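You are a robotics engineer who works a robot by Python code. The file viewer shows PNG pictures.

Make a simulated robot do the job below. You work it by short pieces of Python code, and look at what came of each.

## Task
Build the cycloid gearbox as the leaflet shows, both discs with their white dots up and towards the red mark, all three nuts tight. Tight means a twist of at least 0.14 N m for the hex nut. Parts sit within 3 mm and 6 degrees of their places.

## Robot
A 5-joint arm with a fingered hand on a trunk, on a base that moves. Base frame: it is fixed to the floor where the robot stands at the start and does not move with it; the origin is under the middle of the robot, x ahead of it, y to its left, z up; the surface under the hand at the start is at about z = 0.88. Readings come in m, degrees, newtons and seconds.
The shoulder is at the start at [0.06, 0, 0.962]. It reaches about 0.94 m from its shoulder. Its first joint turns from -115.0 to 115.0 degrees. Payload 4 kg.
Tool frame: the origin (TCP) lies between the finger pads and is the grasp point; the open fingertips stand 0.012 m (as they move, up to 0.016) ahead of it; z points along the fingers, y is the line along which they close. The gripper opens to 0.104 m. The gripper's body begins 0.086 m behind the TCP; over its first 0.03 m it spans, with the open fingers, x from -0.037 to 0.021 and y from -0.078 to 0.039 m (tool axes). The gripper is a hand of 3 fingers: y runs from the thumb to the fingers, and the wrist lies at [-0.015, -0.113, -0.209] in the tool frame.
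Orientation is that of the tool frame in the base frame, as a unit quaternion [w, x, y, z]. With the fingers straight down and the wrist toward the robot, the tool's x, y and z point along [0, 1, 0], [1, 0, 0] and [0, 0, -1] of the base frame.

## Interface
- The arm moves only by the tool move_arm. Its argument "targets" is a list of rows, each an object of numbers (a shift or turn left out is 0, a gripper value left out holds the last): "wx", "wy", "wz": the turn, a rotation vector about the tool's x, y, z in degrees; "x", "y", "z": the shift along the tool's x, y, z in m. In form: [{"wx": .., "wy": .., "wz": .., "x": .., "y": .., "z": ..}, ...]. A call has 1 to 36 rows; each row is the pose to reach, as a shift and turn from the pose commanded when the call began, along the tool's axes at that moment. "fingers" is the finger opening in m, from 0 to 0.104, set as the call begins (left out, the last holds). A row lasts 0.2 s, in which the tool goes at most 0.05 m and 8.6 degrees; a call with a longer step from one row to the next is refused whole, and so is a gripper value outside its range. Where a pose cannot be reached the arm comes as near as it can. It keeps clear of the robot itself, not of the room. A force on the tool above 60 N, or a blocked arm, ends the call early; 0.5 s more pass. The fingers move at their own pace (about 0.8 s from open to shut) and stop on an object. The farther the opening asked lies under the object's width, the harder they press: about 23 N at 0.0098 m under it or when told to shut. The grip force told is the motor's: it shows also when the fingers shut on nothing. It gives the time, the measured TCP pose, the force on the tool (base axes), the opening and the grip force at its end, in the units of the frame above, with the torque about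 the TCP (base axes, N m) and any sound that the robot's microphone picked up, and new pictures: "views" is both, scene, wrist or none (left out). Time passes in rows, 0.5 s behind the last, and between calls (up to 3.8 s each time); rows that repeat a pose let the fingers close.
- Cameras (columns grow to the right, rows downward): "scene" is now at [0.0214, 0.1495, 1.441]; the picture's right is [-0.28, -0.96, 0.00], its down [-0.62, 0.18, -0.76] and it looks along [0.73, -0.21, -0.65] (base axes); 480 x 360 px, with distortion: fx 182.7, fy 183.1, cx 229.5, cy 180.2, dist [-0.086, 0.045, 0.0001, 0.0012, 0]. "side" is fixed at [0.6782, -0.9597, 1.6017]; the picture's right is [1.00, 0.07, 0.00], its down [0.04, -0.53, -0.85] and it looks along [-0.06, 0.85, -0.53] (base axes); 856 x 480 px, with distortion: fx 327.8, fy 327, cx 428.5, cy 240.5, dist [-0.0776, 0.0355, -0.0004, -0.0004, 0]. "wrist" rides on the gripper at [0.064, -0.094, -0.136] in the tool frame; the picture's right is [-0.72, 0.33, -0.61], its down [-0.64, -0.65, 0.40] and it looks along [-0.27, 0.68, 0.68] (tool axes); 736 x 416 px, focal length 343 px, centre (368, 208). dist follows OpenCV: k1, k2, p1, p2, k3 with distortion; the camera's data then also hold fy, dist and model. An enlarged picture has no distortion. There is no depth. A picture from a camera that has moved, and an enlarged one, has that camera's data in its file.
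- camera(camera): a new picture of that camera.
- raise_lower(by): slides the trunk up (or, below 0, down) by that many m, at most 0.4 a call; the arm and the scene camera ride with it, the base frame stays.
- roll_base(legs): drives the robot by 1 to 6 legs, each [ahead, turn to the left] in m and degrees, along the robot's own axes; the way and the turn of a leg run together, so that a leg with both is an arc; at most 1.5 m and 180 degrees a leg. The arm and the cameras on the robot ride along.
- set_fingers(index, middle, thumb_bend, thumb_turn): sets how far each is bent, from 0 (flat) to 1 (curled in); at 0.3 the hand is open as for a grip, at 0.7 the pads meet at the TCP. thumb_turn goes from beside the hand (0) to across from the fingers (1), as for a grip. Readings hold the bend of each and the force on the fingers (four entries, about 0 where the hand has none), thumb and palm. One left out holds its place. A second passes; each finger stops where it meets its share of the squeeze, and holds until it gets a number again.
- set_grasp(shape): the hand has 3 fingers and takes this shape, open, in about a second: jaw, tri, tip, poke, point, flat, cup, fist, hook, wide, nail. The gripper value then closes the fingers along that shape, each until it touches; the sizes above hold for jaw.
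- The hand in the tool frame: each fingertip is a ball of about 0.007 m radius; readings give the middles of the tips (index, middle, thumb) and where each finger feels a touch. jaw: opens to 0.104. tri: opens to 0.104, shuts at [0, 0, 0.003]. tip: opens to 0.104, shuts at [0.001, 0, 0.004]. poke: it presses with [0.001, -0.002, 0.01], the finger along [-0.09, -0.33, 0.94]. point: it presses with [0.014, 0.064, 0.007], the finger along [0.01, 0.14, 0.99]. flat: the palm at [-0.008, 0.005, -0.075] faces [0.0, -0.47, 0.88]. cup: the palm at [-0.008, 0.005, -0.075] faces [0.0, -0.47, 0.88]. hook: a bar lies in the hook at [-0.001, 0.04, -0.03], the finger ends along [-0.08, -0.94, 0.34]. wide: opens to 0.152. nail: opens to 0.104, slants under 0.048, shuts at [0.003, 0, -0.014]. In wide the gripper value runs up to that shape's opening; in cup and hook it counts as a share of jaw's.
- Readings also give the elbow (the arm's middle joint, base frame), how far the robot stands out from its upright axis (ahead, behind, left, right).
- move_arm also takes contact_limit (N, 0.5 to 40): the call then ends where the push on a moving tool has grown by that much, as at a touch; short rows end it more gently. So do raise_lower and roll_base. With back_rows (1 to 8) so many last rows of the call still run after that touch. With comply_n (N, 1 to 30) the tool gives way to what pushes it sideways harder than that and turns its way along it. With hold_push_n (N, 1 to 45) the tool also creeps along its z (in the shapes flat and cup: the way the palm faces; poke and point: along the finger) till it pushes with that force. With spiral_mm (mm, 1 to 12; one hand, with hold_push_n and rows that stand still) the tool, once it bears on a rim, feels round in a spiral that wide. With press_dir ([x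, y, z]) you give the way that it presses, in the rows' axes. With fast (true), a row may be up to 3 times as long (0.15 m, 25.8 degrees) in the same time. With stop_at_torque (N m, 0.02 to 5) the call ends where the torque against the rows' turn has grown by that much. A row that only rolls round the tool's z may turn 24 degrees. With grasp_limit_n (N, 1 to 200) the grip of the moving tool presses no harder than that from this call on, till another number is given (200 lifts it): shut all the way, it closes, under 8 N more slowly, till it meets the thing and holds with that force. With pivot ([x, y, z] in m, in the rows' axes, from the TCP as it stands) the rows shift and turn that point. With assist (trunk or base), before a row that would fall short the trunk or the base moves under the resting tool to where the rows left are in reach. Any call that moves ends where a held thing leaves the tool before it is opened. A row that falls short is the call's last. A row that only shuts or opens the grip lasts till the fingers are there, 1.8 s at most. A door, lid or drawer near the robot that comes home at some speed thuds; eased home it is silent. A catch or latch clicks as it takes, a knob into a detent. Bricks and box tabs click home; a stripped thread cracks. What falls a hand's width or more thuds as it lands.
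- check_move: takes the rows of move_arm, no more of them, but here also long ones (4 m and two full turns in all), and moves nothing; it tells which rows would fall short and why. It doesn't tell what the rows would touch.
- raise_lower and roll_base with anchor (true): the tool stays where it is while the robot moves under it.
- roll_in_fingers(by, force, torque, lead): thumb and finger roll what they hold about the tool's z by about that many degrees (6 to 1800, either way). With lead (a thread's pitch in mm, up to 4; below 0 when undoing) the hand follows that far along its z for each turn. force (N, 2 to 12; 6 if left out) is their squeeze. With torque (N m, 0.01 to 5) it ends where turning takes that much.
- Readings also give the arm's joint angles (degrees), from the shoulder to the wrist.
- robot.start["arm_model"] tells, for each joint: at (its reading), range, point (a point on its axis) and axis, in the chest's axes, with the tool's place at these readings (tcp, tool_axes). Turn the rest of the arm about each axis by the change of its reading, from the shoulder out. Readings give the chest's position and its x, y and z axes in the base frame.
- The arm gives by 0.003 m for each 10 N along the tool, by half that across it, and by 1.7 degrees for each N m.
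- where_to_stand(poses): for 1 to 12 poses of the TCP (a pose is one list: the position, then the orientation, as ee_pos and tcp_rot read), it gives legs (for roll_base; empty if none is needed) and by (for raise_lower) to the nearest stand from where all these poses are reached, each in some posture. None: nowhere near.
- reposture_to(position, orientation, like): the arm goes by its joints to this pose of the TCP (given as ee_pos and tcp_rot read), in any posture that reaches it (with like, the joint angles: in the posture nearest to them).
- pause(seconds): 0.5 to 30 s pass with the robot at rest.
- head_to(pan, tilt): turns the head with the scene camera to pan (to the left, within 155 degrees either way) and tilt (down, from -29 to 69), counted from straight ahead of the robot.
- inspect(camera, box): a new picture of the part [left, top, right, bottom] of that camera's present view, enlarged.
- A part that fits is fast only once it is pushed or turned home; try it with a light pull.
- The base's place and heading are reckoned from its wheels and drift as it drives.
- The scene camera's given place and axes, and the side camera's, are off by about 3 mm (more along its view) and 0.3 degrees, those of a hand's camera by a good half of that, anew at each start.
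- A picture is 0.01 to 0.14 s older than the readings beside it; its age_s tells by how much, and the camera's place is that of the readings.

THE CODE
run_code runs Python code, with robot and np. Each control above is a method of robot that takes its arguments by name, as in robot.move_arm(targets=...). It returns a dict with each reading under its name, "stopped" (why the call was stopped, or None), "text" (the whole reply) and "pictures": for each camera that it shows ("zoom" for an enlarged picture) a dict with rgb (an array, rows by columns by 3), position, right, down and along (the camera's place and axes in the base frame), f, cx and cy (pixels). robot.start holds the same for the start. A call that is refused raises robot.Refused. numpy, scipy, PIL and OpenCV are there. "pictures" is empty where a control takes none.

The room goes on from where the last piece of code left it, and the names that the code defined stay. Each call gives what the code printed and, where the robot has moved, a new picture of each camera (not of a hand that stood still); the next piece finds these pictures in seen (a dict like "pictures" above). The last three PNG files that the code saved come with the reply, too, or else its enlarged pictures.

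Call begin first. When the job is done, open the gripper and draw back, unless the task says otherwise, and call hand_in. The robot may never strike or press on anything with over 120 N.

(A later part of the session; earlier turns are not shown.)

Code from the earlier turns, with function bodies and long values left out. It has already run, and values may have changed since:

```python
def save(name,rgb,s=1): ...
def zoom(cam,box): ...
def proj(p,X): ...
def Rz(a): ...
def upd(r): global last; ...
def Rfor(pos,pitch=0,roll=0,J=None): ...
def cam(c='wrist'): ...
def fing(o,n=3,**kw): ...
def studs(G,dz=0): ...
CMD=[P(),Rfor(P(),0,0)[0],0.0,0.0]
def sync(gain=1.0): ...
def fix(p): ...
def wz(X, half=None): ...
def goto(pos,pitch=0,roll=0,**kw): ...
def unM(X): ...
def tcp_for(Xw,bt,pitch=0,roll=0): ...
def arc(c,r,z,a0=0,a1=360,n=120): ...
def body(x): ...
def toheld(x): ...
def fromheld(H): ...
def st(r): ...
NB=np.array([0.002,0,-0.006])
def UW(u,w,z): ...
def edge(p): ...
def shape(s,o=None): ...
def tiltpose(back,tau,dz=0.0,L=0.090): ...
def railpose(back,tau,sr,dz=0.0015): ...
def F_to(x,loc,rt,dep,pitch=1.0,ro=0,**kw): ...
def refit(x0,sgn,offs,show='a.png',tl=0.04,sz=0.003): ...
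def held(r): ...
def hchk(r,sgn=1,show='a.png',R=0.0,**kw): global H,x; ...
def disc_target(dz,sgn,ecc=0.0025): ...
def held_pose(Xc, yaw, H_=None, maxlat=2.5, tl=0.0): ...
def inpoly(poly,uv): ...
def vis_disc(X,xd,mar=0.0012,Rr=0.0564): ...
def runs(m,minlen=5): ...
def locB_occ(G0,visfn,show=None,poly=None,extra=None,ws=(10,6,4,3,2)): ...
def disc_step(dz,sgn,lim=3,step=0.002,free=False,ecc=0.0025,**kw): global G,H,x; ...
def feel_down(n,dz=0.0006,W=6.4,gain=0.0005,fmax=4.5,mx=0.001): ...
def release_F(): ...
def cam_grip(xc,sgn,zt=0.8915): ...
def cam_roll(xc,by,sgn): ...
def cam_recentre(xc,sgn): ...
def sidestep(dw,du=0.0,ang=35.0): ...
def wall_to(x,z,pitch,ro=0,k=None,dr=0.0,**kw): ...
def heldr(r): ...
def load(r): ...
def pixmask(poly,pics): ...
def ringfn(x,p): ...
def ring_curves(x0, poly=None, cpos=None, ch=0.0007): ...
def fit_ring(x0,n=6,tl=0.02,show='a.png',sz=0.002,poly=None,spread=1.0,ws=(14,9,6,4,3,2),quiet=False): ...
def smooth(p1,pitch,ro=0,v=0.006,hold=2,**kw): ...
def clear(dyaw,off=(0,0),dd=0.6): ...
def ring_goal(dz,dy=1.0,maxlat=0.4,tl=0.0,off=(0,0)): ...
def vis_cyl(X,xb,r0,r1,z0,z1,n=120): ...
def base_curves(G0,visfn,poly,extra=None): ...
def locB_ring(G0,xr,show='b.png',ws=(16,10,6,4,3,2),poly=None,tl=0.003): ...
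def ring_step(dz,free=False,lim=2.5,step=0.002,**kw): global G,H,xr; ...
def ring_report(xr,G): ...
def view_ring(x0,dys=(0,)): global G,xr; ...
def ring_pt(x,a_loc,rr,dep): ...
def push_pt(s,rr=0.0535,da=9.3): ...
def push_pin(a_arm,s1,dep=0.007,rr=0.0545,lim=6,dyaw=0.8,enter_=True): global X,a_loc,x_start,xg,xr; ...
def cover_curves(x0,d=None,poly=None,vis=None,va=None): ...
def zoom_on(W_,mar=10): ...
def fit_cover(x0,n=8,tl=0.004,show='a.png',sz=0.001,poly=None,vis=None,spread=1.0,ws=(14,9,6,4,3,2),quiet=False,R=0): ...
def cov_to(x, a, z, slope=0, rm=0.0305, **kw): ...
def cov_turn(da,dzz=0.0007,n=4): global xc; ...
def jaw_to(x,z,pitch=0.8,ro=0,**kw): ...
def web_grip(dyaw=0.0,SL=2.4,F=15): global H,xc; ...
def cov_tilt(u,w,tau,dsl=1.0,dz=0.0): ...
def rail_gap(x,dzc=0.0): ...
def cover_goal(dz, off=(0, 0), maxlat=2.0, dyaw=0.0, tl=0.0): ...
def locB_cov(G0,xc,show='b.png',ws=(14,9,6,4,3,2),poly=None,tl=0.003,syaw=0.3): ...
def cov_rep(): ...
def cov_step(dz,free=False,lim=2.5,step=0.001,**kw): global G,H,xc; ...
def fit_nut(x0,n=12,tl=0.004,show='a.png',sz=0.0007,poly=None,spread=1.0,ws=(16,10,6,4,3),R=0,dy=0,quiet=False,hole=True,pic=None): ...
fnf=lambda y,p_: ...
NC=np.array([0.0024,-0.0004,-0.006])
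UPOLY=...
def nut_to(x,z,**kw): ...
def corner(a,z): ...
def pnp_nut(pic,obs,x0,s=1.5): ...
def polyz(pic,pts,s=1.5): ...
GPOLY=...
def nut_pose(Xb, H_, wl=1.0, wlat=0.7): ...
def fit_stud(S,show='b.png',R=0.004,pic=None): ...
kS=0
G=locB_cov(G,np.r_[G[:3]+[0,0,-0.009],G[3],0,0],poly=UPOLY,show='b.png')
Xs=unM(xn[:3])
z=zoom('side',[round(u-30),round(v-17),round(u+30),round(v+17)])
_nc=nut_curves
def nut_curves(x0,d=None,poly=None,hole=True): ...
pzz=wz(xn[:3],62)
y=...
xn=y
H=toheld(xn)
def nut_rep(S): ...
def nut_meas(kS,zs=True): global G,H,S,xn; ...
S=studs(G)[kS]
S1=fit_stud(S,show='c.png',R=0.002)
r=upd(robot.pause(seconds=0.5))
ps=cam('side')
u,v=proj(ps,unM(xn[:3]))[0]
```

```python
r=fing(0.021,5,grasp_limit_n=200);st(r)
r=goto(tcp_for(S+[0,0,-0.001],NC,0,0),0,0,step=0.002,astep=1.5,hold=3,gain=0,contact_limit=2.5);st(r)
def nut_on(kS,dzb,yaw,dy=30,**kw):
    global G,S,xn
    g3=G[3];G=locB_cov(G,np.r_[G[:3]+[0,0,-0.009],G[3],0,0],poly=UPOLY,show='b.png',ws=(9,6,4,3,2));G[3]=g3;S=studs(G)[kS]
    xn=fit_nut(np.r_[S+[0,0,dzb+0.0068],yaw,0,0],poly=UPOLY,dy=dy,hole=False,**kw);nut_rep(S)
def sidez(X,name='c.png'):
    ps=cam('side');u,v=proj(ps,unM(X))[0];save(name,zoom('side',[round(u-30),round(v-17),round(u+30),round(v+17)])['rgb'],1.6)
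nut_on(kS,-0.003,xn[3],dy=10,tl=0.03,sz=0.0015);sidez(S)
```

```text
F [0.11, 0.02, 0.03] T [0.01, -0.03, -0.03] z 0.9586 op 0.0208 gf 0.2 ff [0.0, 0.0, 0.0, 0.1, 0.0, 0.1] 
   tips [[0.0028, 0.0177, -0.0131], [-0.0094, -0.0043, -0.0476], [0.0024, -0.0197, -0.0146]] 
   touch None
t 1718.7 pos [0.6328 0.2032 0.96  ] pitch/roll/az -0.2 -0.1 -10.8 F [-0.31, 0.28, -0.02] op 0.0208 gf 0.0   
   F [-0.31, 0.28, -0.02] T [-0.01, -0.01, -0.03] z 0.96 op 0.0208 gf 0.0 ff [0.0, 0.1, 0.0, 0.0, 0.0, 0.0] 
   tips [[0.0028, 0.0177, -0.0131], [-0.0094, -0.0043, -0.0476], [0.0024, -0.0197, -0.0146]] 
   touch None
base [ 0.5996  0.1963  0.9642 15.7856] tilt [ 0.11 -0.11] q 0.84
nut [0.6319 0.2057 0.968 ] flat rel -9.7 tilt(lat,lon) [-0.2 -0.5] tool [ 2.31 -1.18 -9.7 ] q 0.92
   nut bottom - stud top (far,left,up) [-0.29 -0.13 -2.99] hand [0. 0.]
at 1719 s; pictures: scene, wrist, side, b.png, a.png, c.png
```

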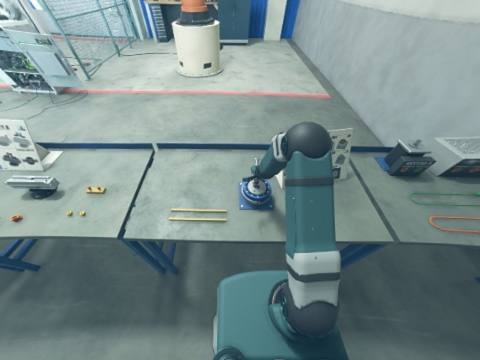

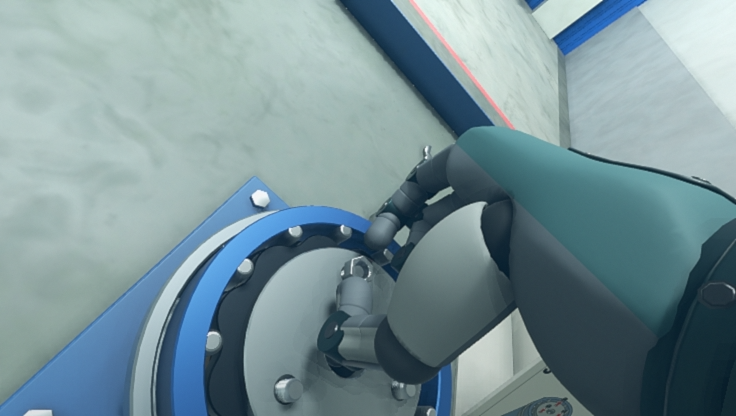

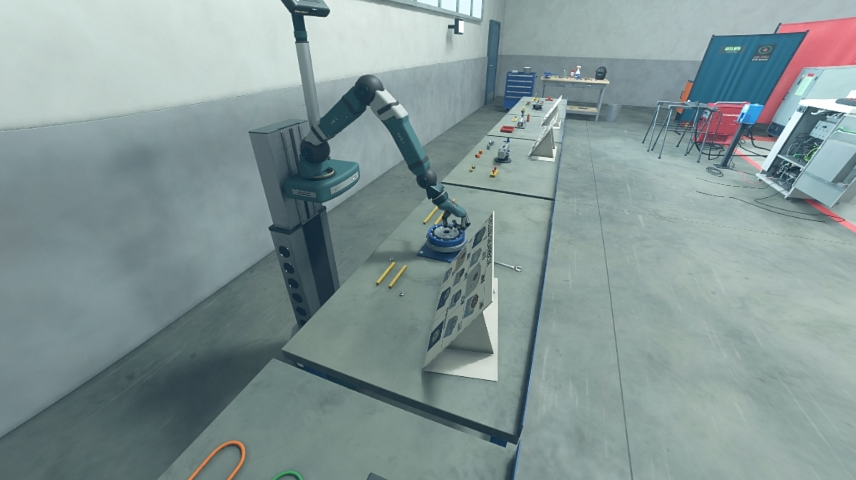

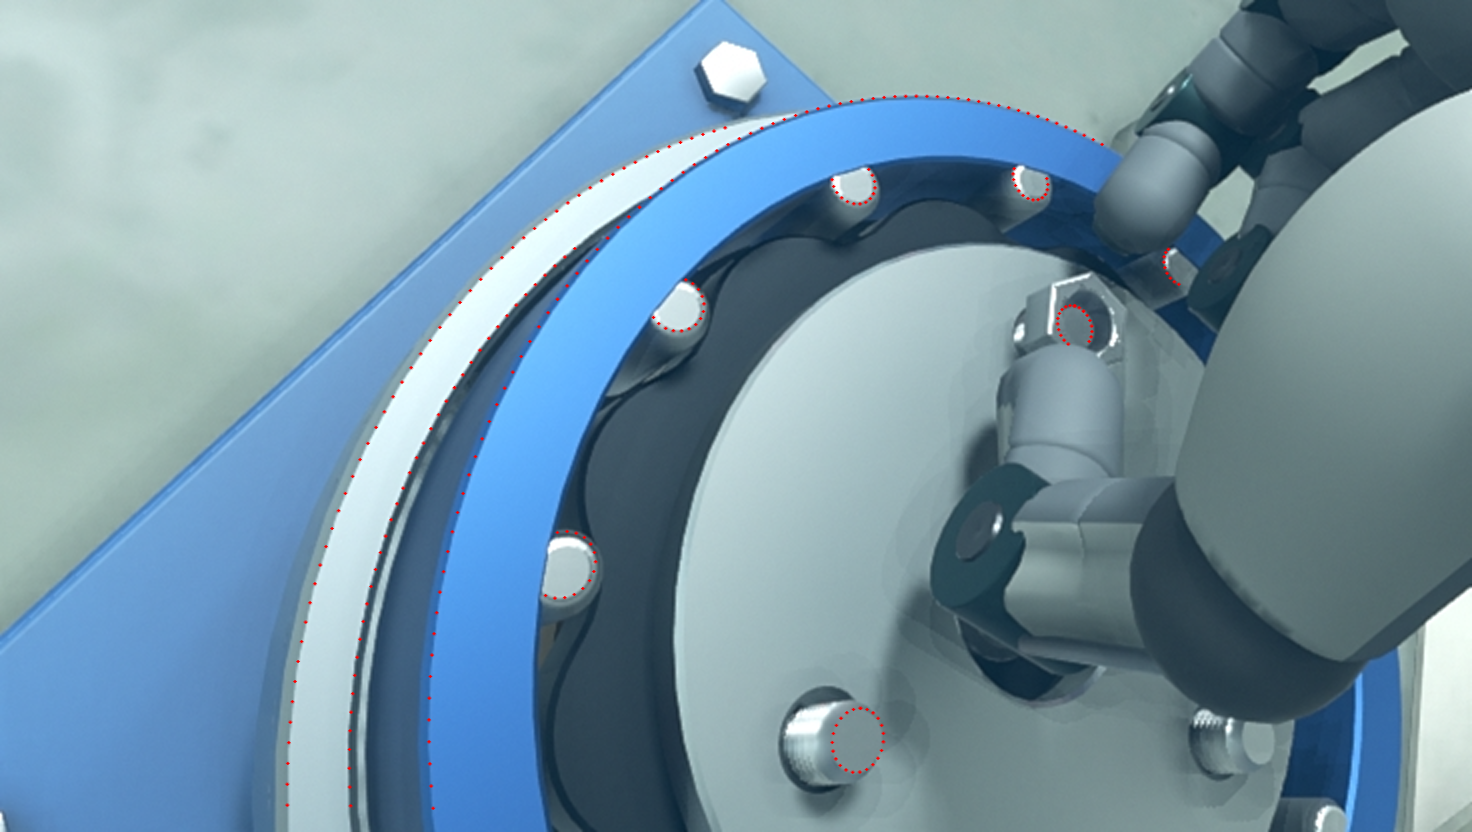

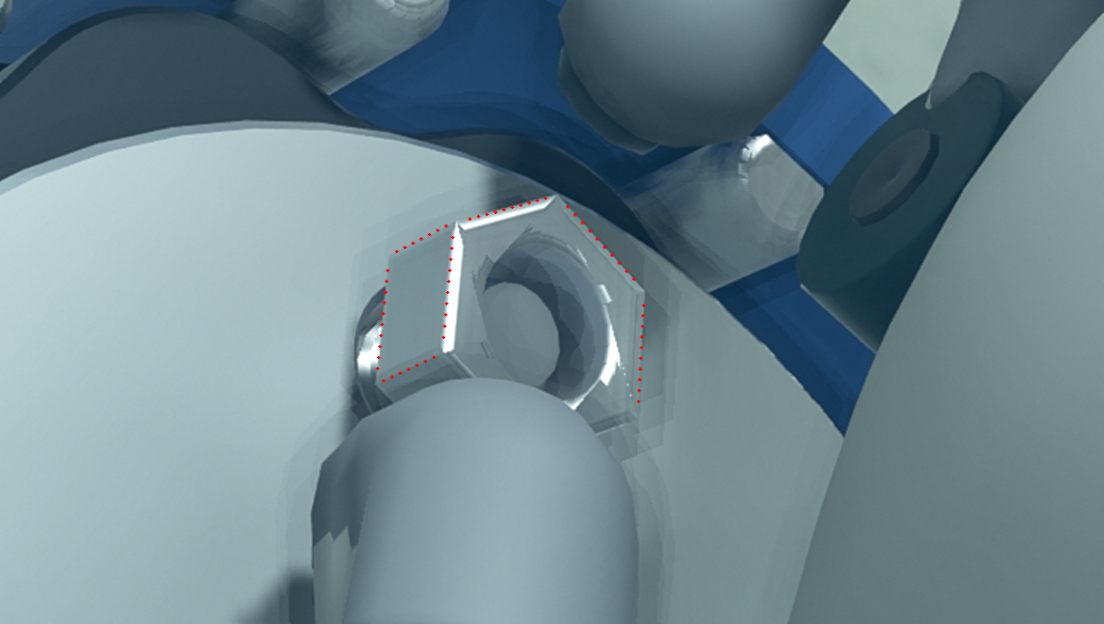

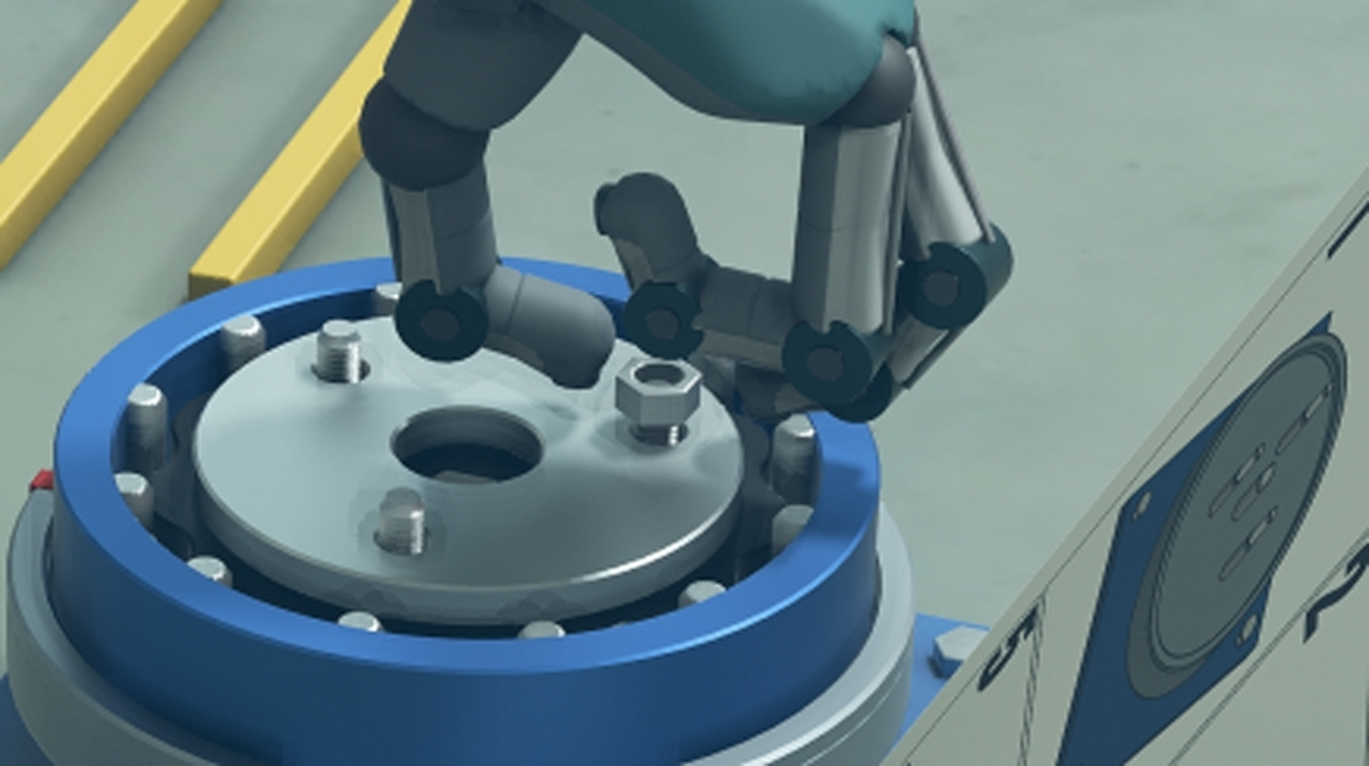

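```python
r=upd(robot.pause(seconds=0.5));print(r['text'])
print(NC,NB,CMD[0],CMD[2:],G,S,xn)
nut_on(0,-0.003,xn[3],dy=0)
sidez(S)
```

```text
clock: 1719.2
ee_pos: [0.6328, 0.2033, 0.96]
tcp_rot: [-0.002, 0.77, 0.638, -0.003]
wrist_force: [-0.2, 0.5, 0.0]
mean force: [0.46, -0.19, 0.01]
torque: [0.03, -0.01, 0.01]
opening: 0.0208
grasp_force: 0.0
shape: nail
bend: [0.72, 0.93, 0.5, 1.0]
finger forces: [0.0, 0.0, 0.0, 0.1, 0.0, 0.1]
fingertips: [[0.0028, 0.0177, -0.0131], [-0.0094, -0.0043, -0.0476], [0.0024, -0.0197, -0.0146]]
joint angles: [-2.4, 42.9, 0.0, 108.3, 0.0, -7.9, -0.1]
elbow: [0.3214, 0.2475, 1.4622]
trunk travel left (down, up): [-0.752, 0.238]
robot x, y, heading: [0.0067, 0.3116, -13.4]
stands out: [0.694, 0.286, 0.326, 0.326]
chest position: [0.0067, 0.3098, 1.2398]
chest axes: [[0.9737, -0.2277, -0.0001], [0.2277, 0.9737, -0.0001], [0.0001, 0.0001, 1.0]]
head pan, tilt: [0.0, 49.9]
[ 0.0024 -0.0004 -0.006 ] [ 0.002  0.    -0.006] [0.6326 0.2032 0.9583] [np.float64(0.0), np.float64(0.0)] [ 0.5996  0.1963  0.9642 16.0393] [0.6322 0.2057 0.9642] [  0.6319   0.2057   0.968  -20.2886  -0.0045  -0.0085]
base [ 0.5995  0.1962  0.9643 15.7298] tilt [ 0.07 -0.09] q 0.84
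nut [0.6318 0.2056 0.9682] flat rel -9.8 tilt(lat,lon) [-0. -0.] tool [ 2.25 -1.25 -9.85] q 0.95
   nut bottom - stud top (far,left,up) [-0.39 -0.06 -2.96] hand [0. 0.]
at 1719 s; pictures: scene, wrist, side, b.png, a.png, c.png
```

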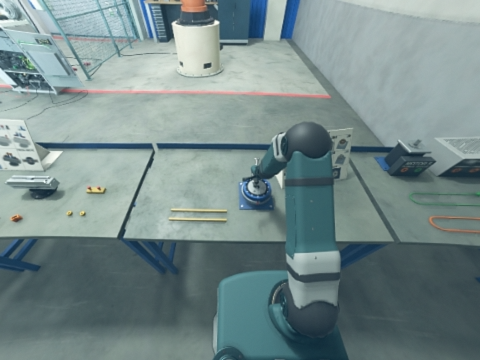

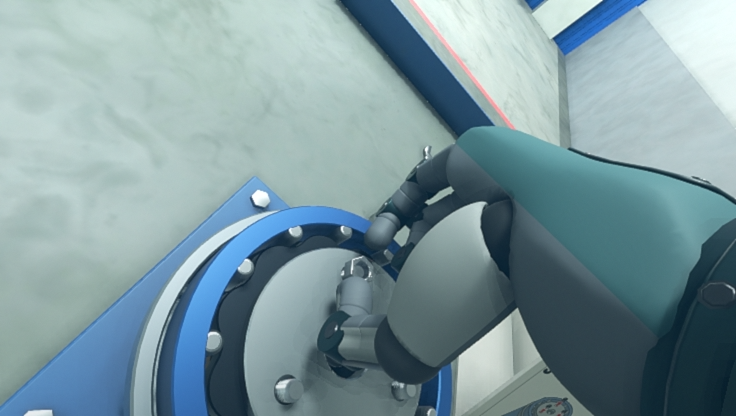

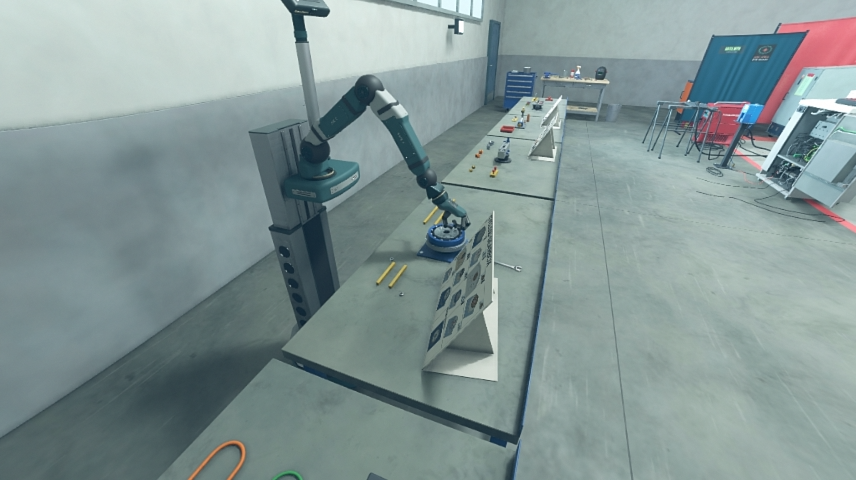

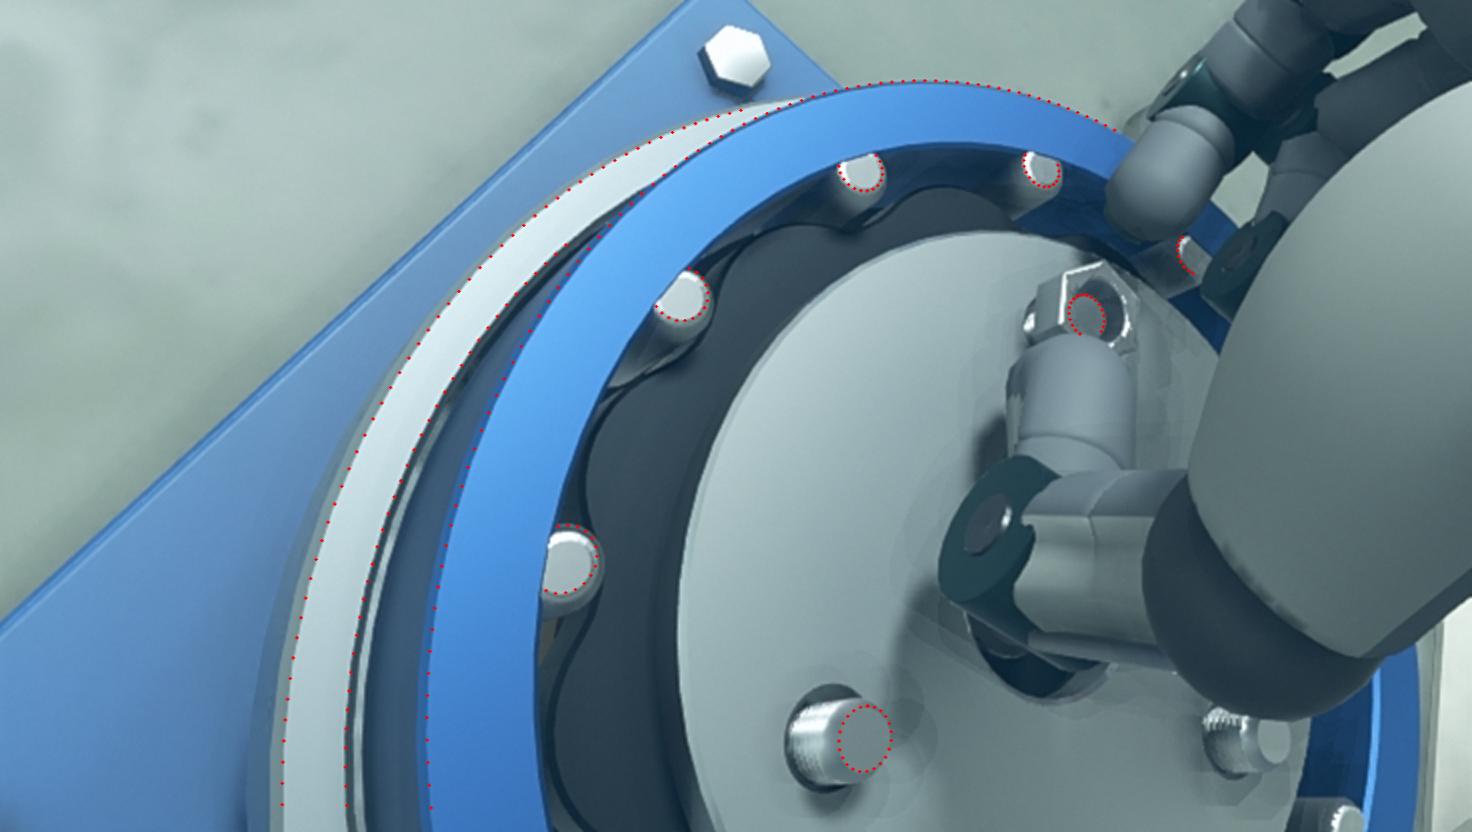

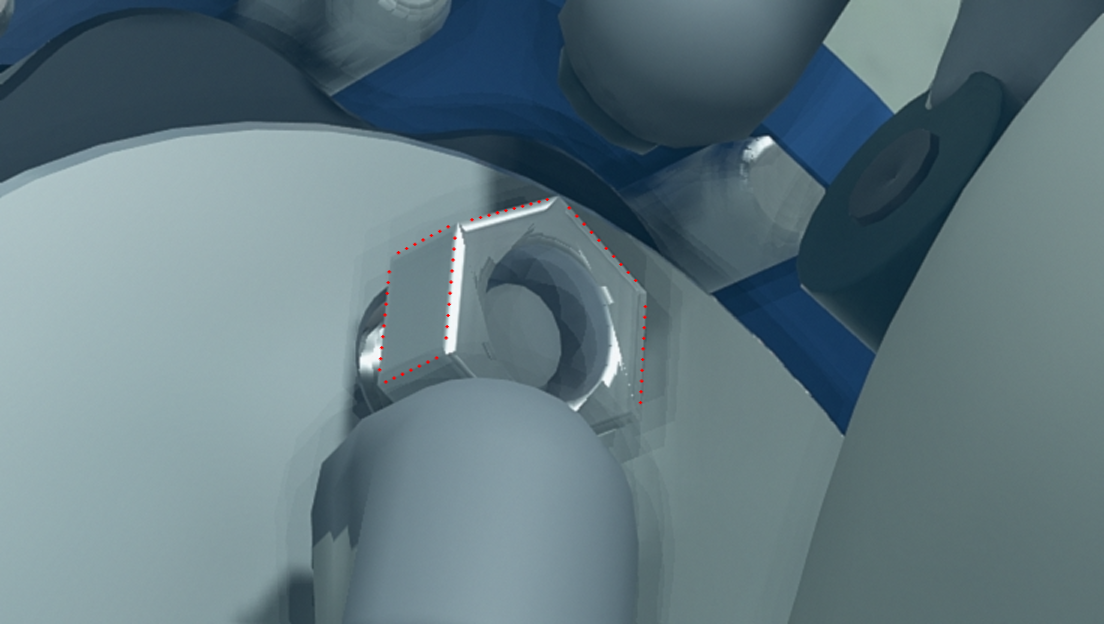

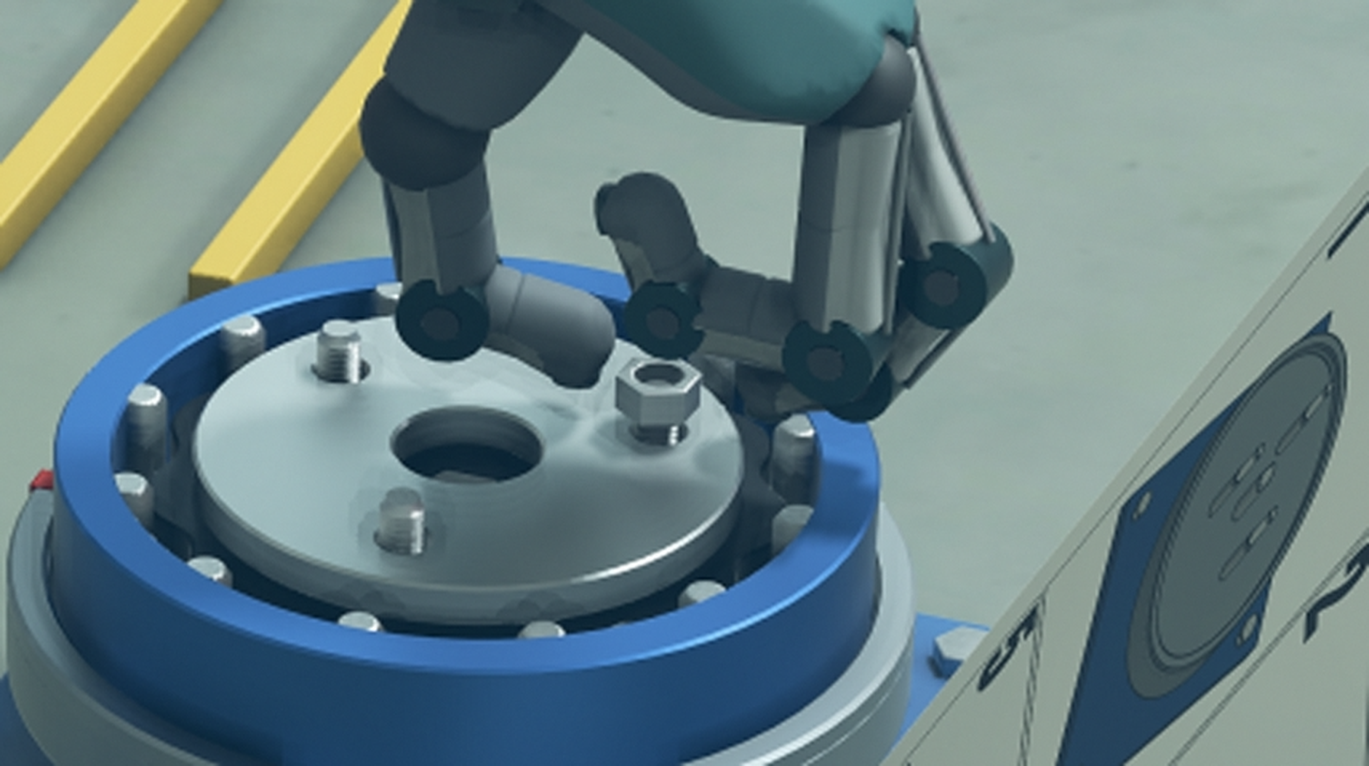

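```python
r=goto(CMD[0]+[0,0,-0.0025],0,0,step=0.0008,hold=3,contact_limit=2.5,gain=0);st(r)
nut_on(0,-0.003,xn[3],dy=0)
r=upd(robot.roll_in_fingers(by=90,lead=1.25,force=6,torque=0.2));print(r['text'])
sync()
nut_on(0,-0.0032,xn[3],dy=30,sz=0.001)
sidez(S)
```

```text
t 1720.8 pos [0.6332 0.2033 0.9579] pitch/roll/az -0.4 -0.1 -10.7 F [0.14, 0.22, -0.1] op 0.0208 gf 0.0   
   F [0.14, 0.22, -0.1] T [-0.02, 0.02, -0.01] z 0.9579 op 0.0208 gf 0.0 ff [0.0, 0.0, 0.0, 0.0, 0.0, 0.0] 
   tips [[0.0028, 0.0177, -0.0131], [-0.0094, -0.0043, -0.0476], [0.0024, -0.0197, -0.0146]] 
   touch None
base [ 0.5994  0.196   0.9647 15.7423] tilt [ 0.09 -0.1 ] q 0.83
nut [0.6318 0.2053 0.9685] flat rel -9.5 tilt(lat,lon) [-0.  -0.1] tool [  1.91  -1.16 -12.67] q 0.91
   nut bottom - stud top (far,left,up) [-0.26 -0.13 -3.04] hand [0. 0.]
clock: 1730.0
ee_pos: [0.6329, 0.2044, 0.9569]
tcp_rot: [-0.002, 0.77, 0.638, -0.001]
wrist_force: [-0.6, 0.1, 1.1]
mean force: [-0.72, -0.05, 0.48]
torque: [0.02, -0.03, 0.0]
opening: 0.0162
grasp_force: 0.1
shape: nail
bend: [0.73, 0.95, 0.5, 1.0]
finger forces: [0.0, 0.0, 0.0, 0.1, 0.7, 0.1]
fingertips: [[0.0065, 0.0144, -0.0132], [-0.009, -0.0041, -0.0502], [0.0007, -0.0161, -0.0152]]
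touch: [-, -, [0.0007, -0.0103, -0.0128]]
joint angles: [-2.4, 43.3, 0.0, 108.1, 0.0, -8.2, -0.1]
elbow: [0.3187, 0.2514, 1.4615]
trunk travel left (down, up): [-0.752, 0.238]
robot x, y, heading: [0.0067, 0.3116, -13.4]
stands out: [0.692, 0.286, 0.326, 0.326]
chest position: [0.0068, 0.3099, 1.2398]
chest axes: [[0.9738, -0.2275, -0.0001], [0.2275, 0.9738, -0.0002], [0.0001, 0.0002, 1.0]]
head pan, tilt: [0.0, 49.9]
fingers rolled: 88.0
strokes: 3
base [ 0.5993  0.1965  0.9659 15.7694] tilt [0.2  0.02] q 0.84
nut [0.6315 0.2061 0.9695] flat rel -14.4 tilt(lat,lon) [-0. -0.] tool [  1.43  -1.71 -12.57] q 0.88
   nut bottom - stud top (far,left,up) [-0.5   0.1  -3.22] hand [-0.2  0. ]
at 1730 s; pictures: scene, wrist, side, b.png, a.png, c.png
```

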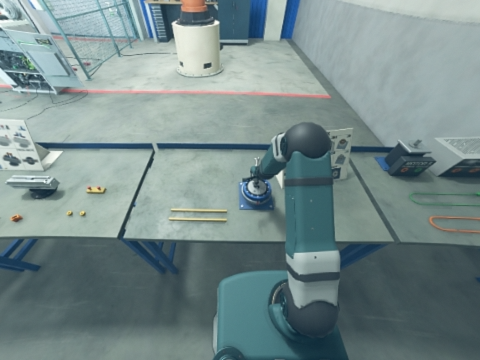

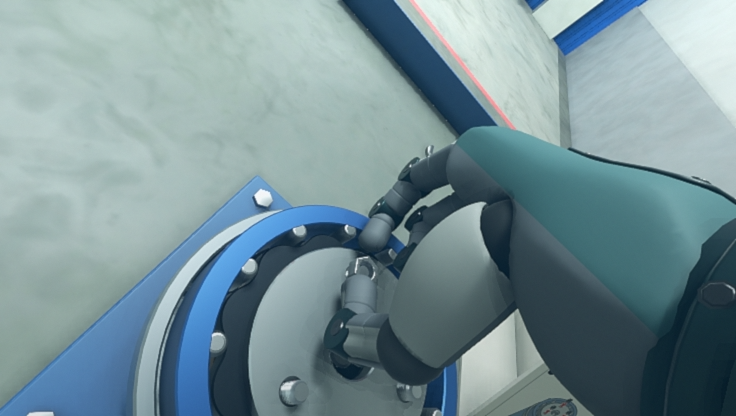

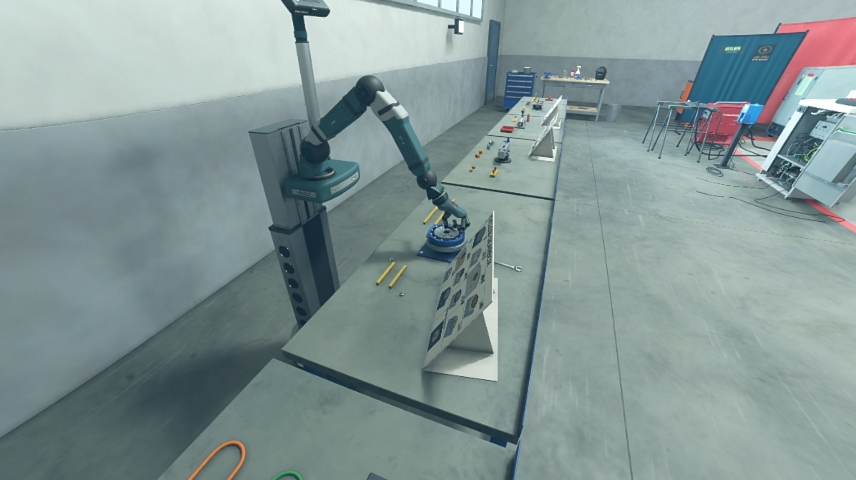

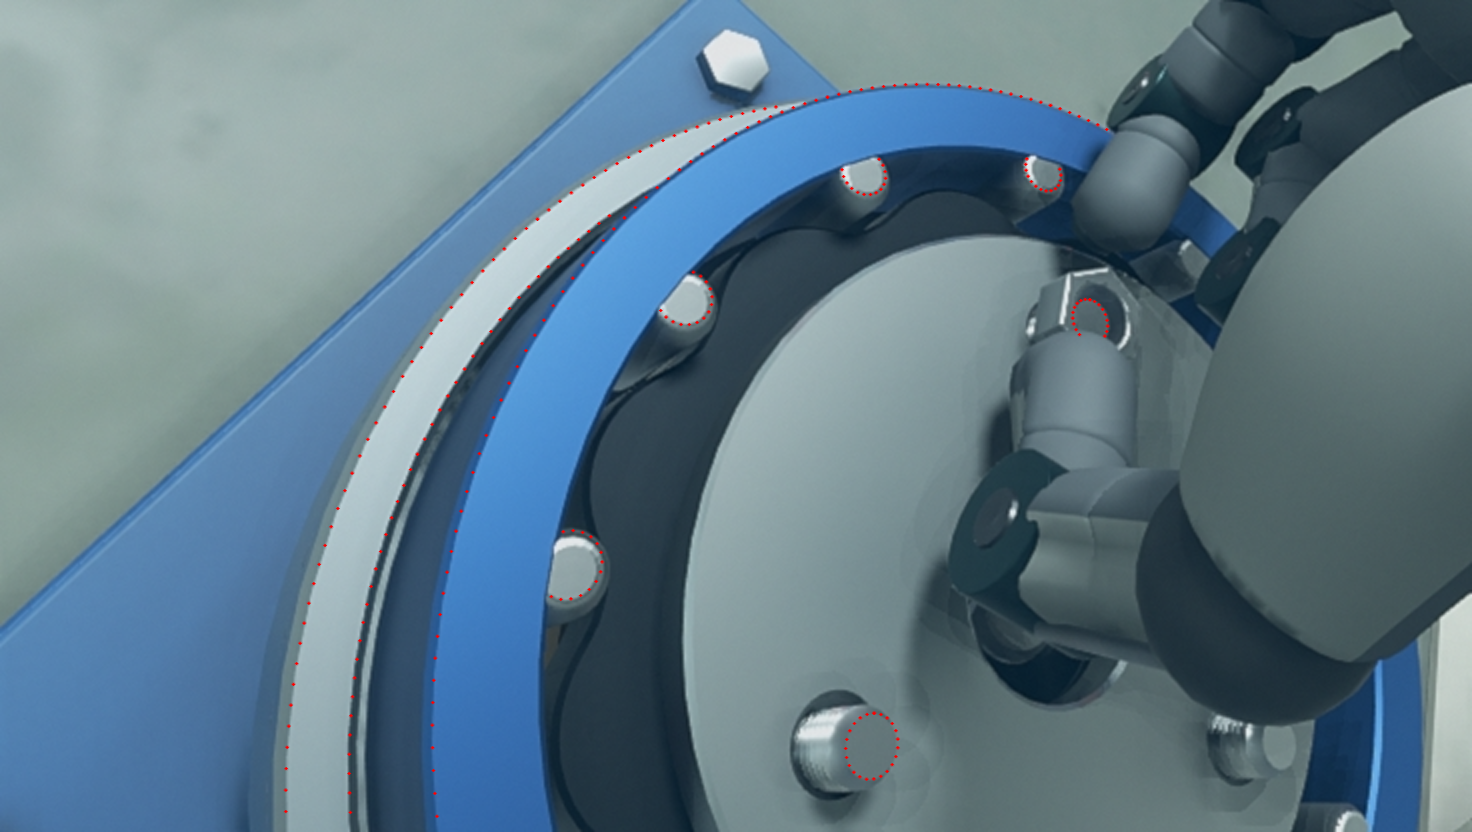

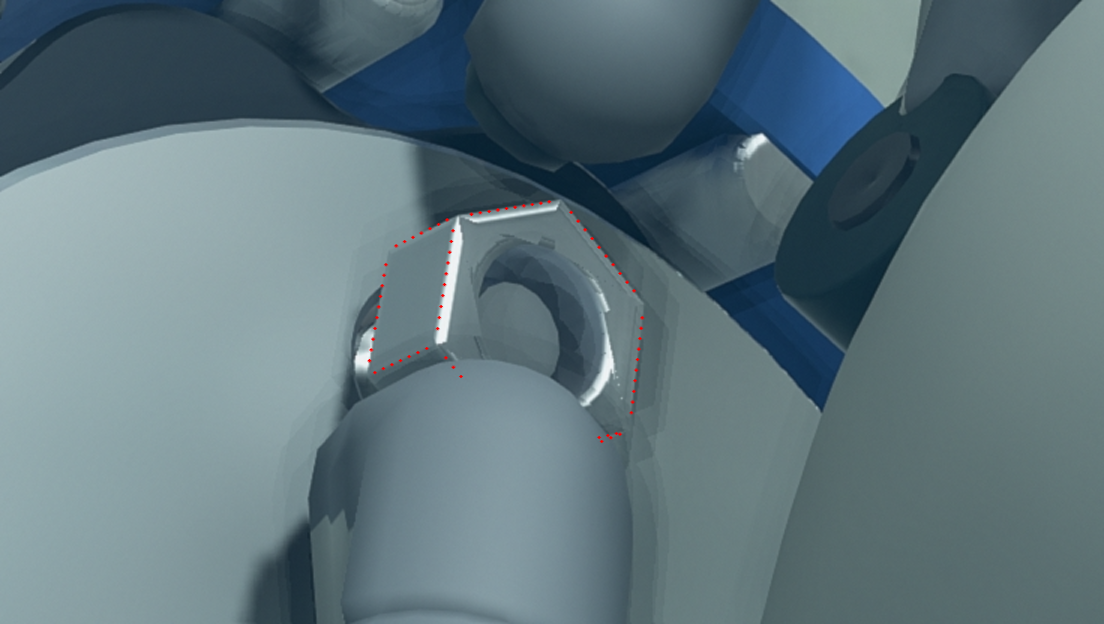

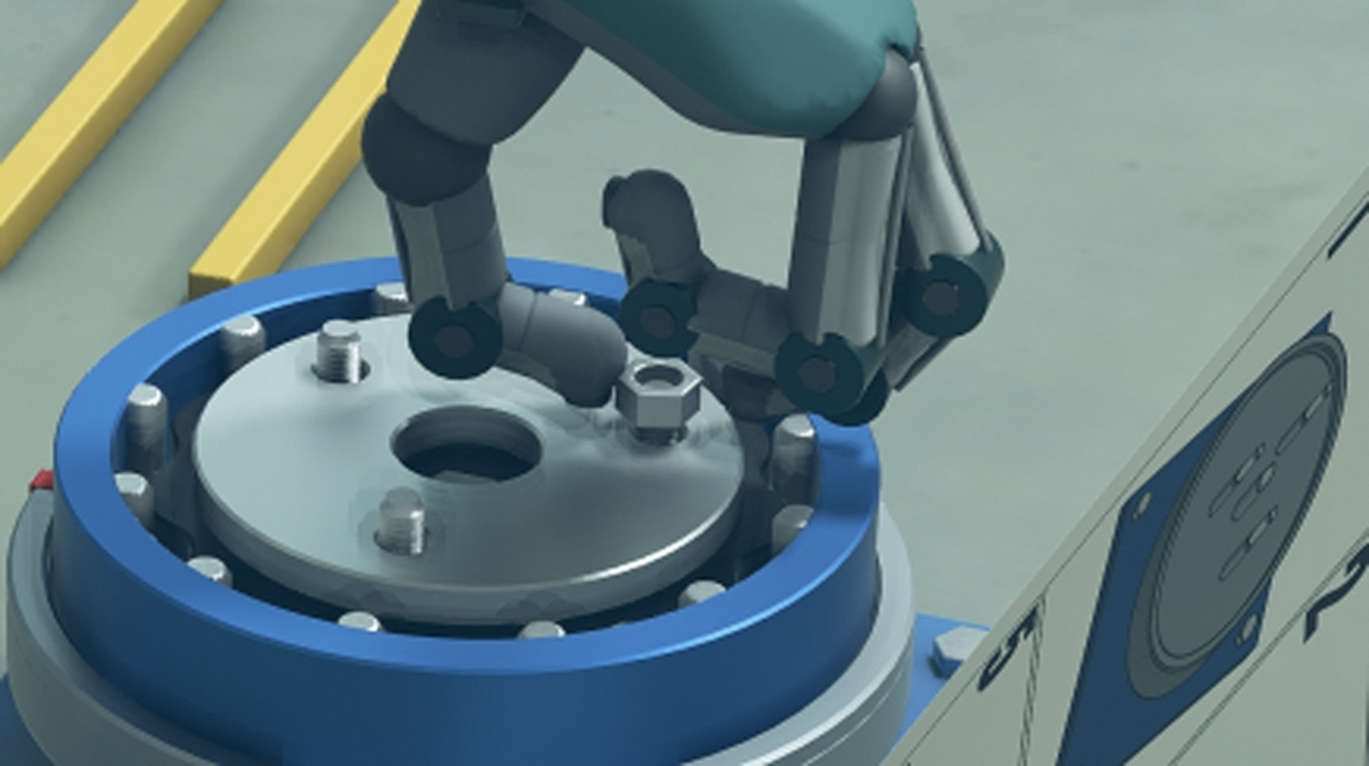

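```python
def roll(by,**kw):
    kw.setdefault('lead',1.25)
    r=upd(robot.roll_in_fingers(by=by,**kw));L=r['text'].split('\n')
    i=[k for k,l in enumerate(L) if l.startswith('head pan')][0]
    print('ROLL',r['stopped'],'|',' ; '.join(L[i+1:]),'| pos',r['ee_pos'],'F',r.get('mean force'),'T',r['torque'],'op',r['opening'],'tips',r['fingertips'][0],r['fingertips'][2],'touch',r.get('touch'),[l for l in L if 'sound' in l or 'heard' in l]);sync();return r
r=roll(360,force=6,torque=0.2)
nut_on(0,-0.0042,xn[3],dy=30,sz=0.001)
sidez(S)
```

```text
ROLL None | fingers rolled: 359.0 ; strokes: 11 | pos [0.6338, 0.2048, 0.9559] F [-0.76, -0.11, 0.85] T [0.03, -0.02, 0.02] op 0.0143 tips [0.0084, 0.0142, -0.0131] [-0.0033, -0.0158, -0.015] touch [None, None, [-0.0012, -0.0088, -0.0118]] []
base [ 0.6006  0.1968  0.9666 15.7351] tilt [0.22 0.08] q 0.84
nut [0.6328 0.2064 0.9682] flat rel -12.9 tilt(lat,lon) [0. 0.] tool [  1.38  -1.36 -12.25] q 0.88
   nut bottom - stud top (far,left,up) [-0.47  0.15 -5.22] hand [-0.4  0.1]
at 1755 s; pictures: scene, wrist, side, b.png, a.png, c.png
```

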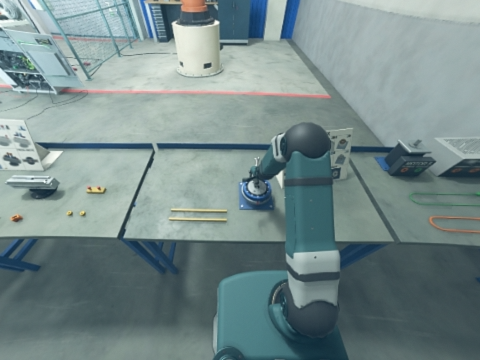

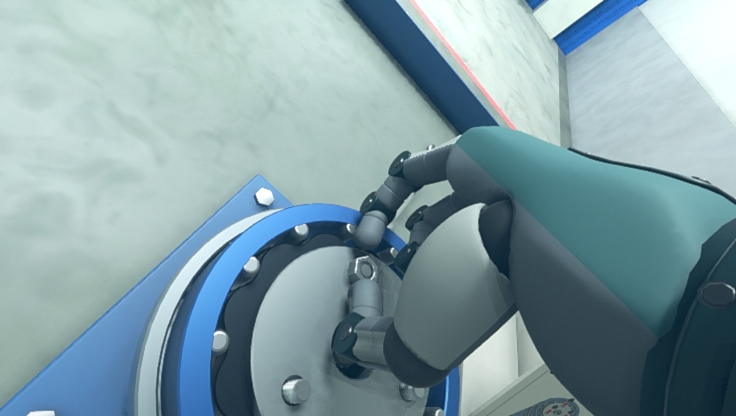

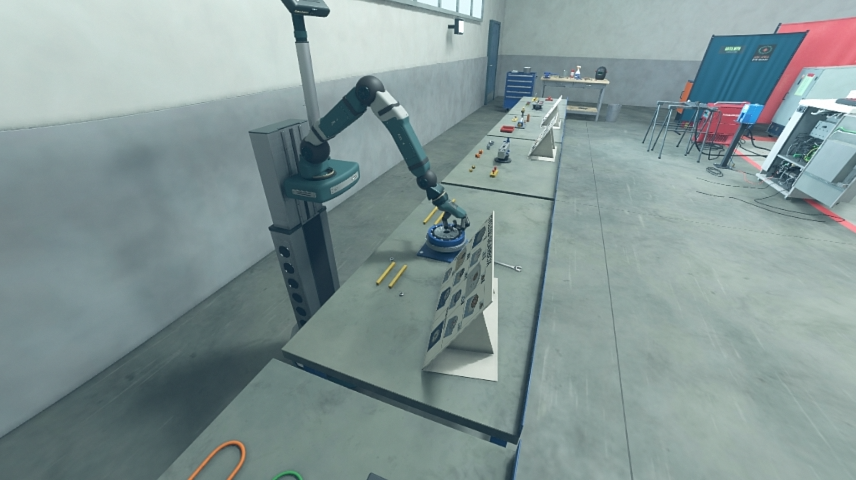

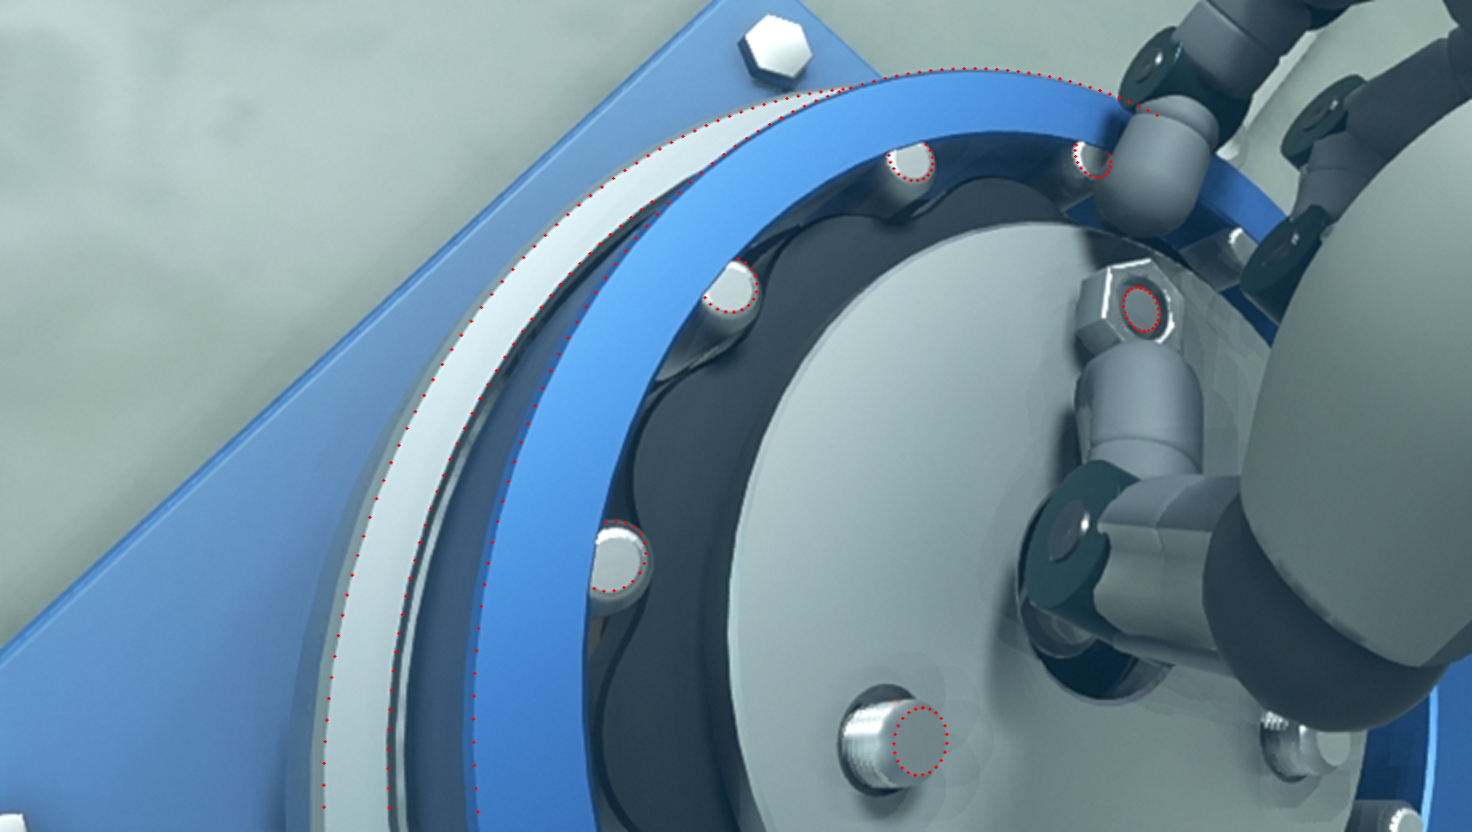

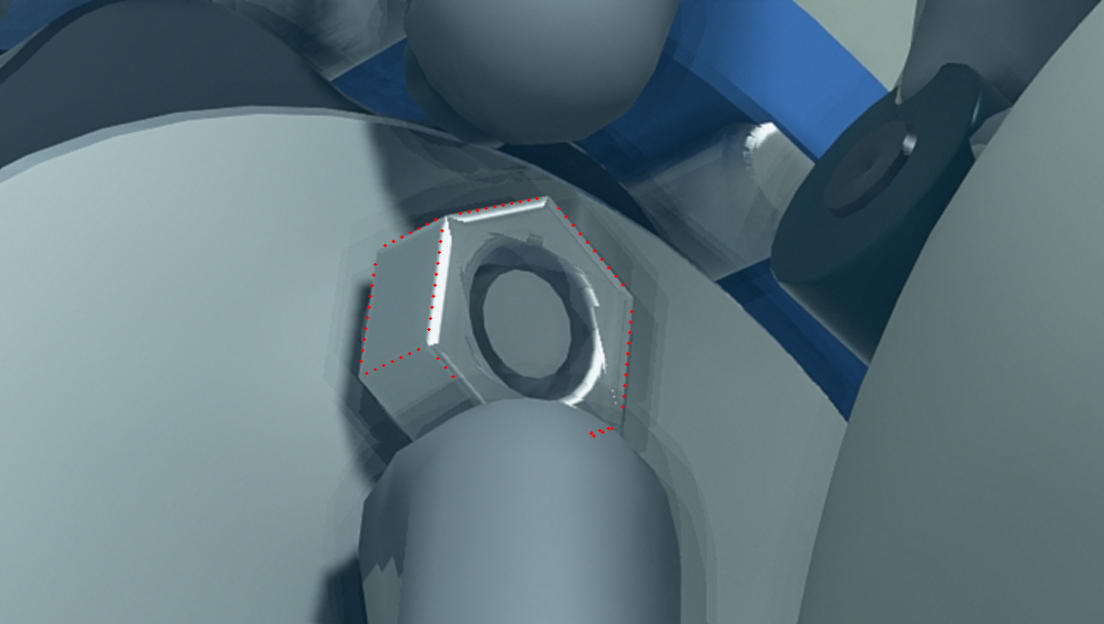

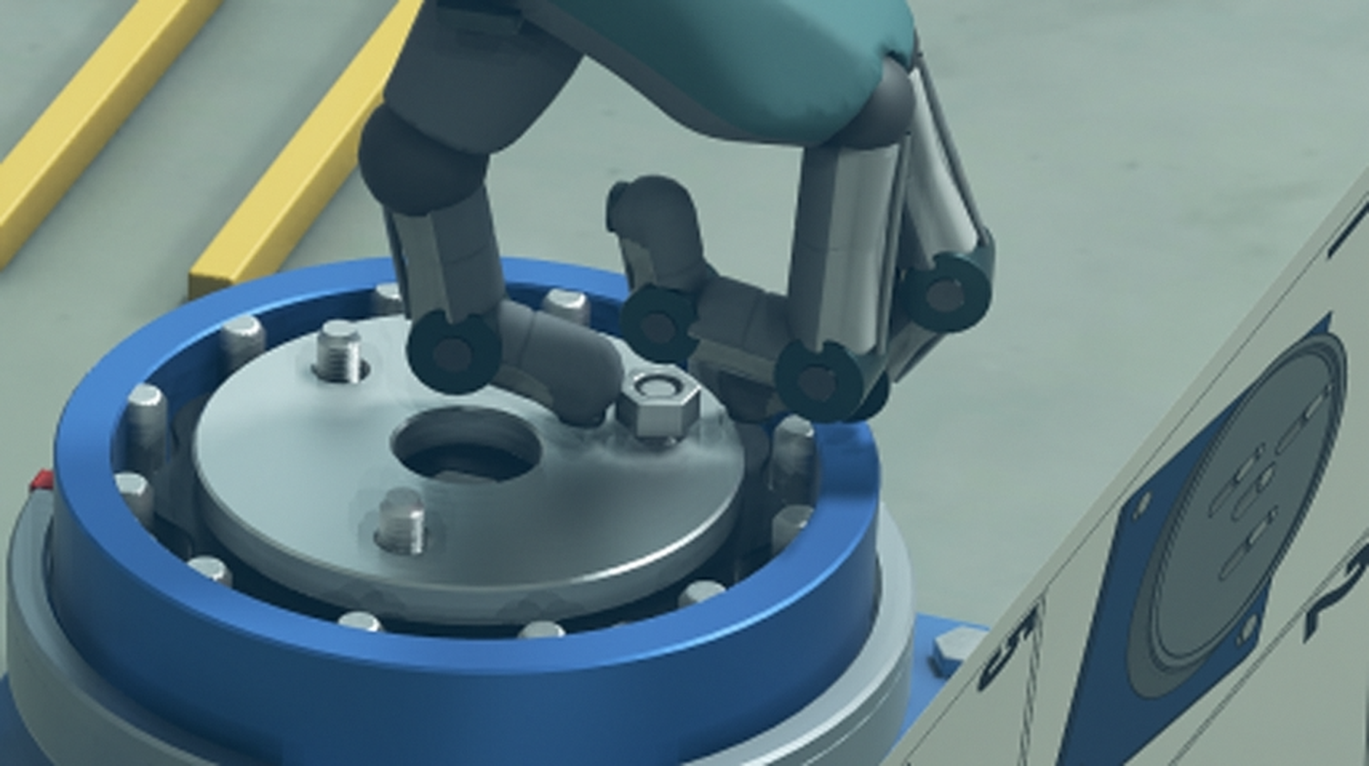

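```python
def recentre(ztop=-0.0128,xy=(0.0022,-0.0008),**kw):
    r=goto(tcp_for(xn[:3],[xy[0],xy[1],ztop],0,0),0,0,step=0.0008,hold=2,contact_limit=3,gain=0,**kw);return r
r=roll(360,force=6,torque=0.2)
nut_on(0,-0.0070,xn[3],dy=30,sz=0.001)
sidez(S)
```

```text
ROLL None | fingers rolled: 361.0 ; strokes: 10 | pos [0.6332, 0.2041, 0.9547] F [-0.85, -0.67, 0.84] T [0.0, 0.03, 0.03] op 0.0142 tips [0.007, 0.0137, -0.0128] [-0.0022, -0.0157, -0.0154] touch [None, None, [-0.0008, -0.0091, -0.0121]] []
base [ 0.5999  0.1963  0.9664 15.9225] tilt [0.15 0.1 ] q 0.81
nut [0.6319 0.206  0.9664] flat rel -6.4 tilt(lat,lon) [-0.  0.] tool [  1.64  -1.68 -11.74] q 0.86
   nut bottom - stud top (far,left,up) [-0.7   0.15 -6.71] hand [-0.4  0. ]
at 1777 s; pictures: scene, wrist, side, b.png, a.png, c.png
```

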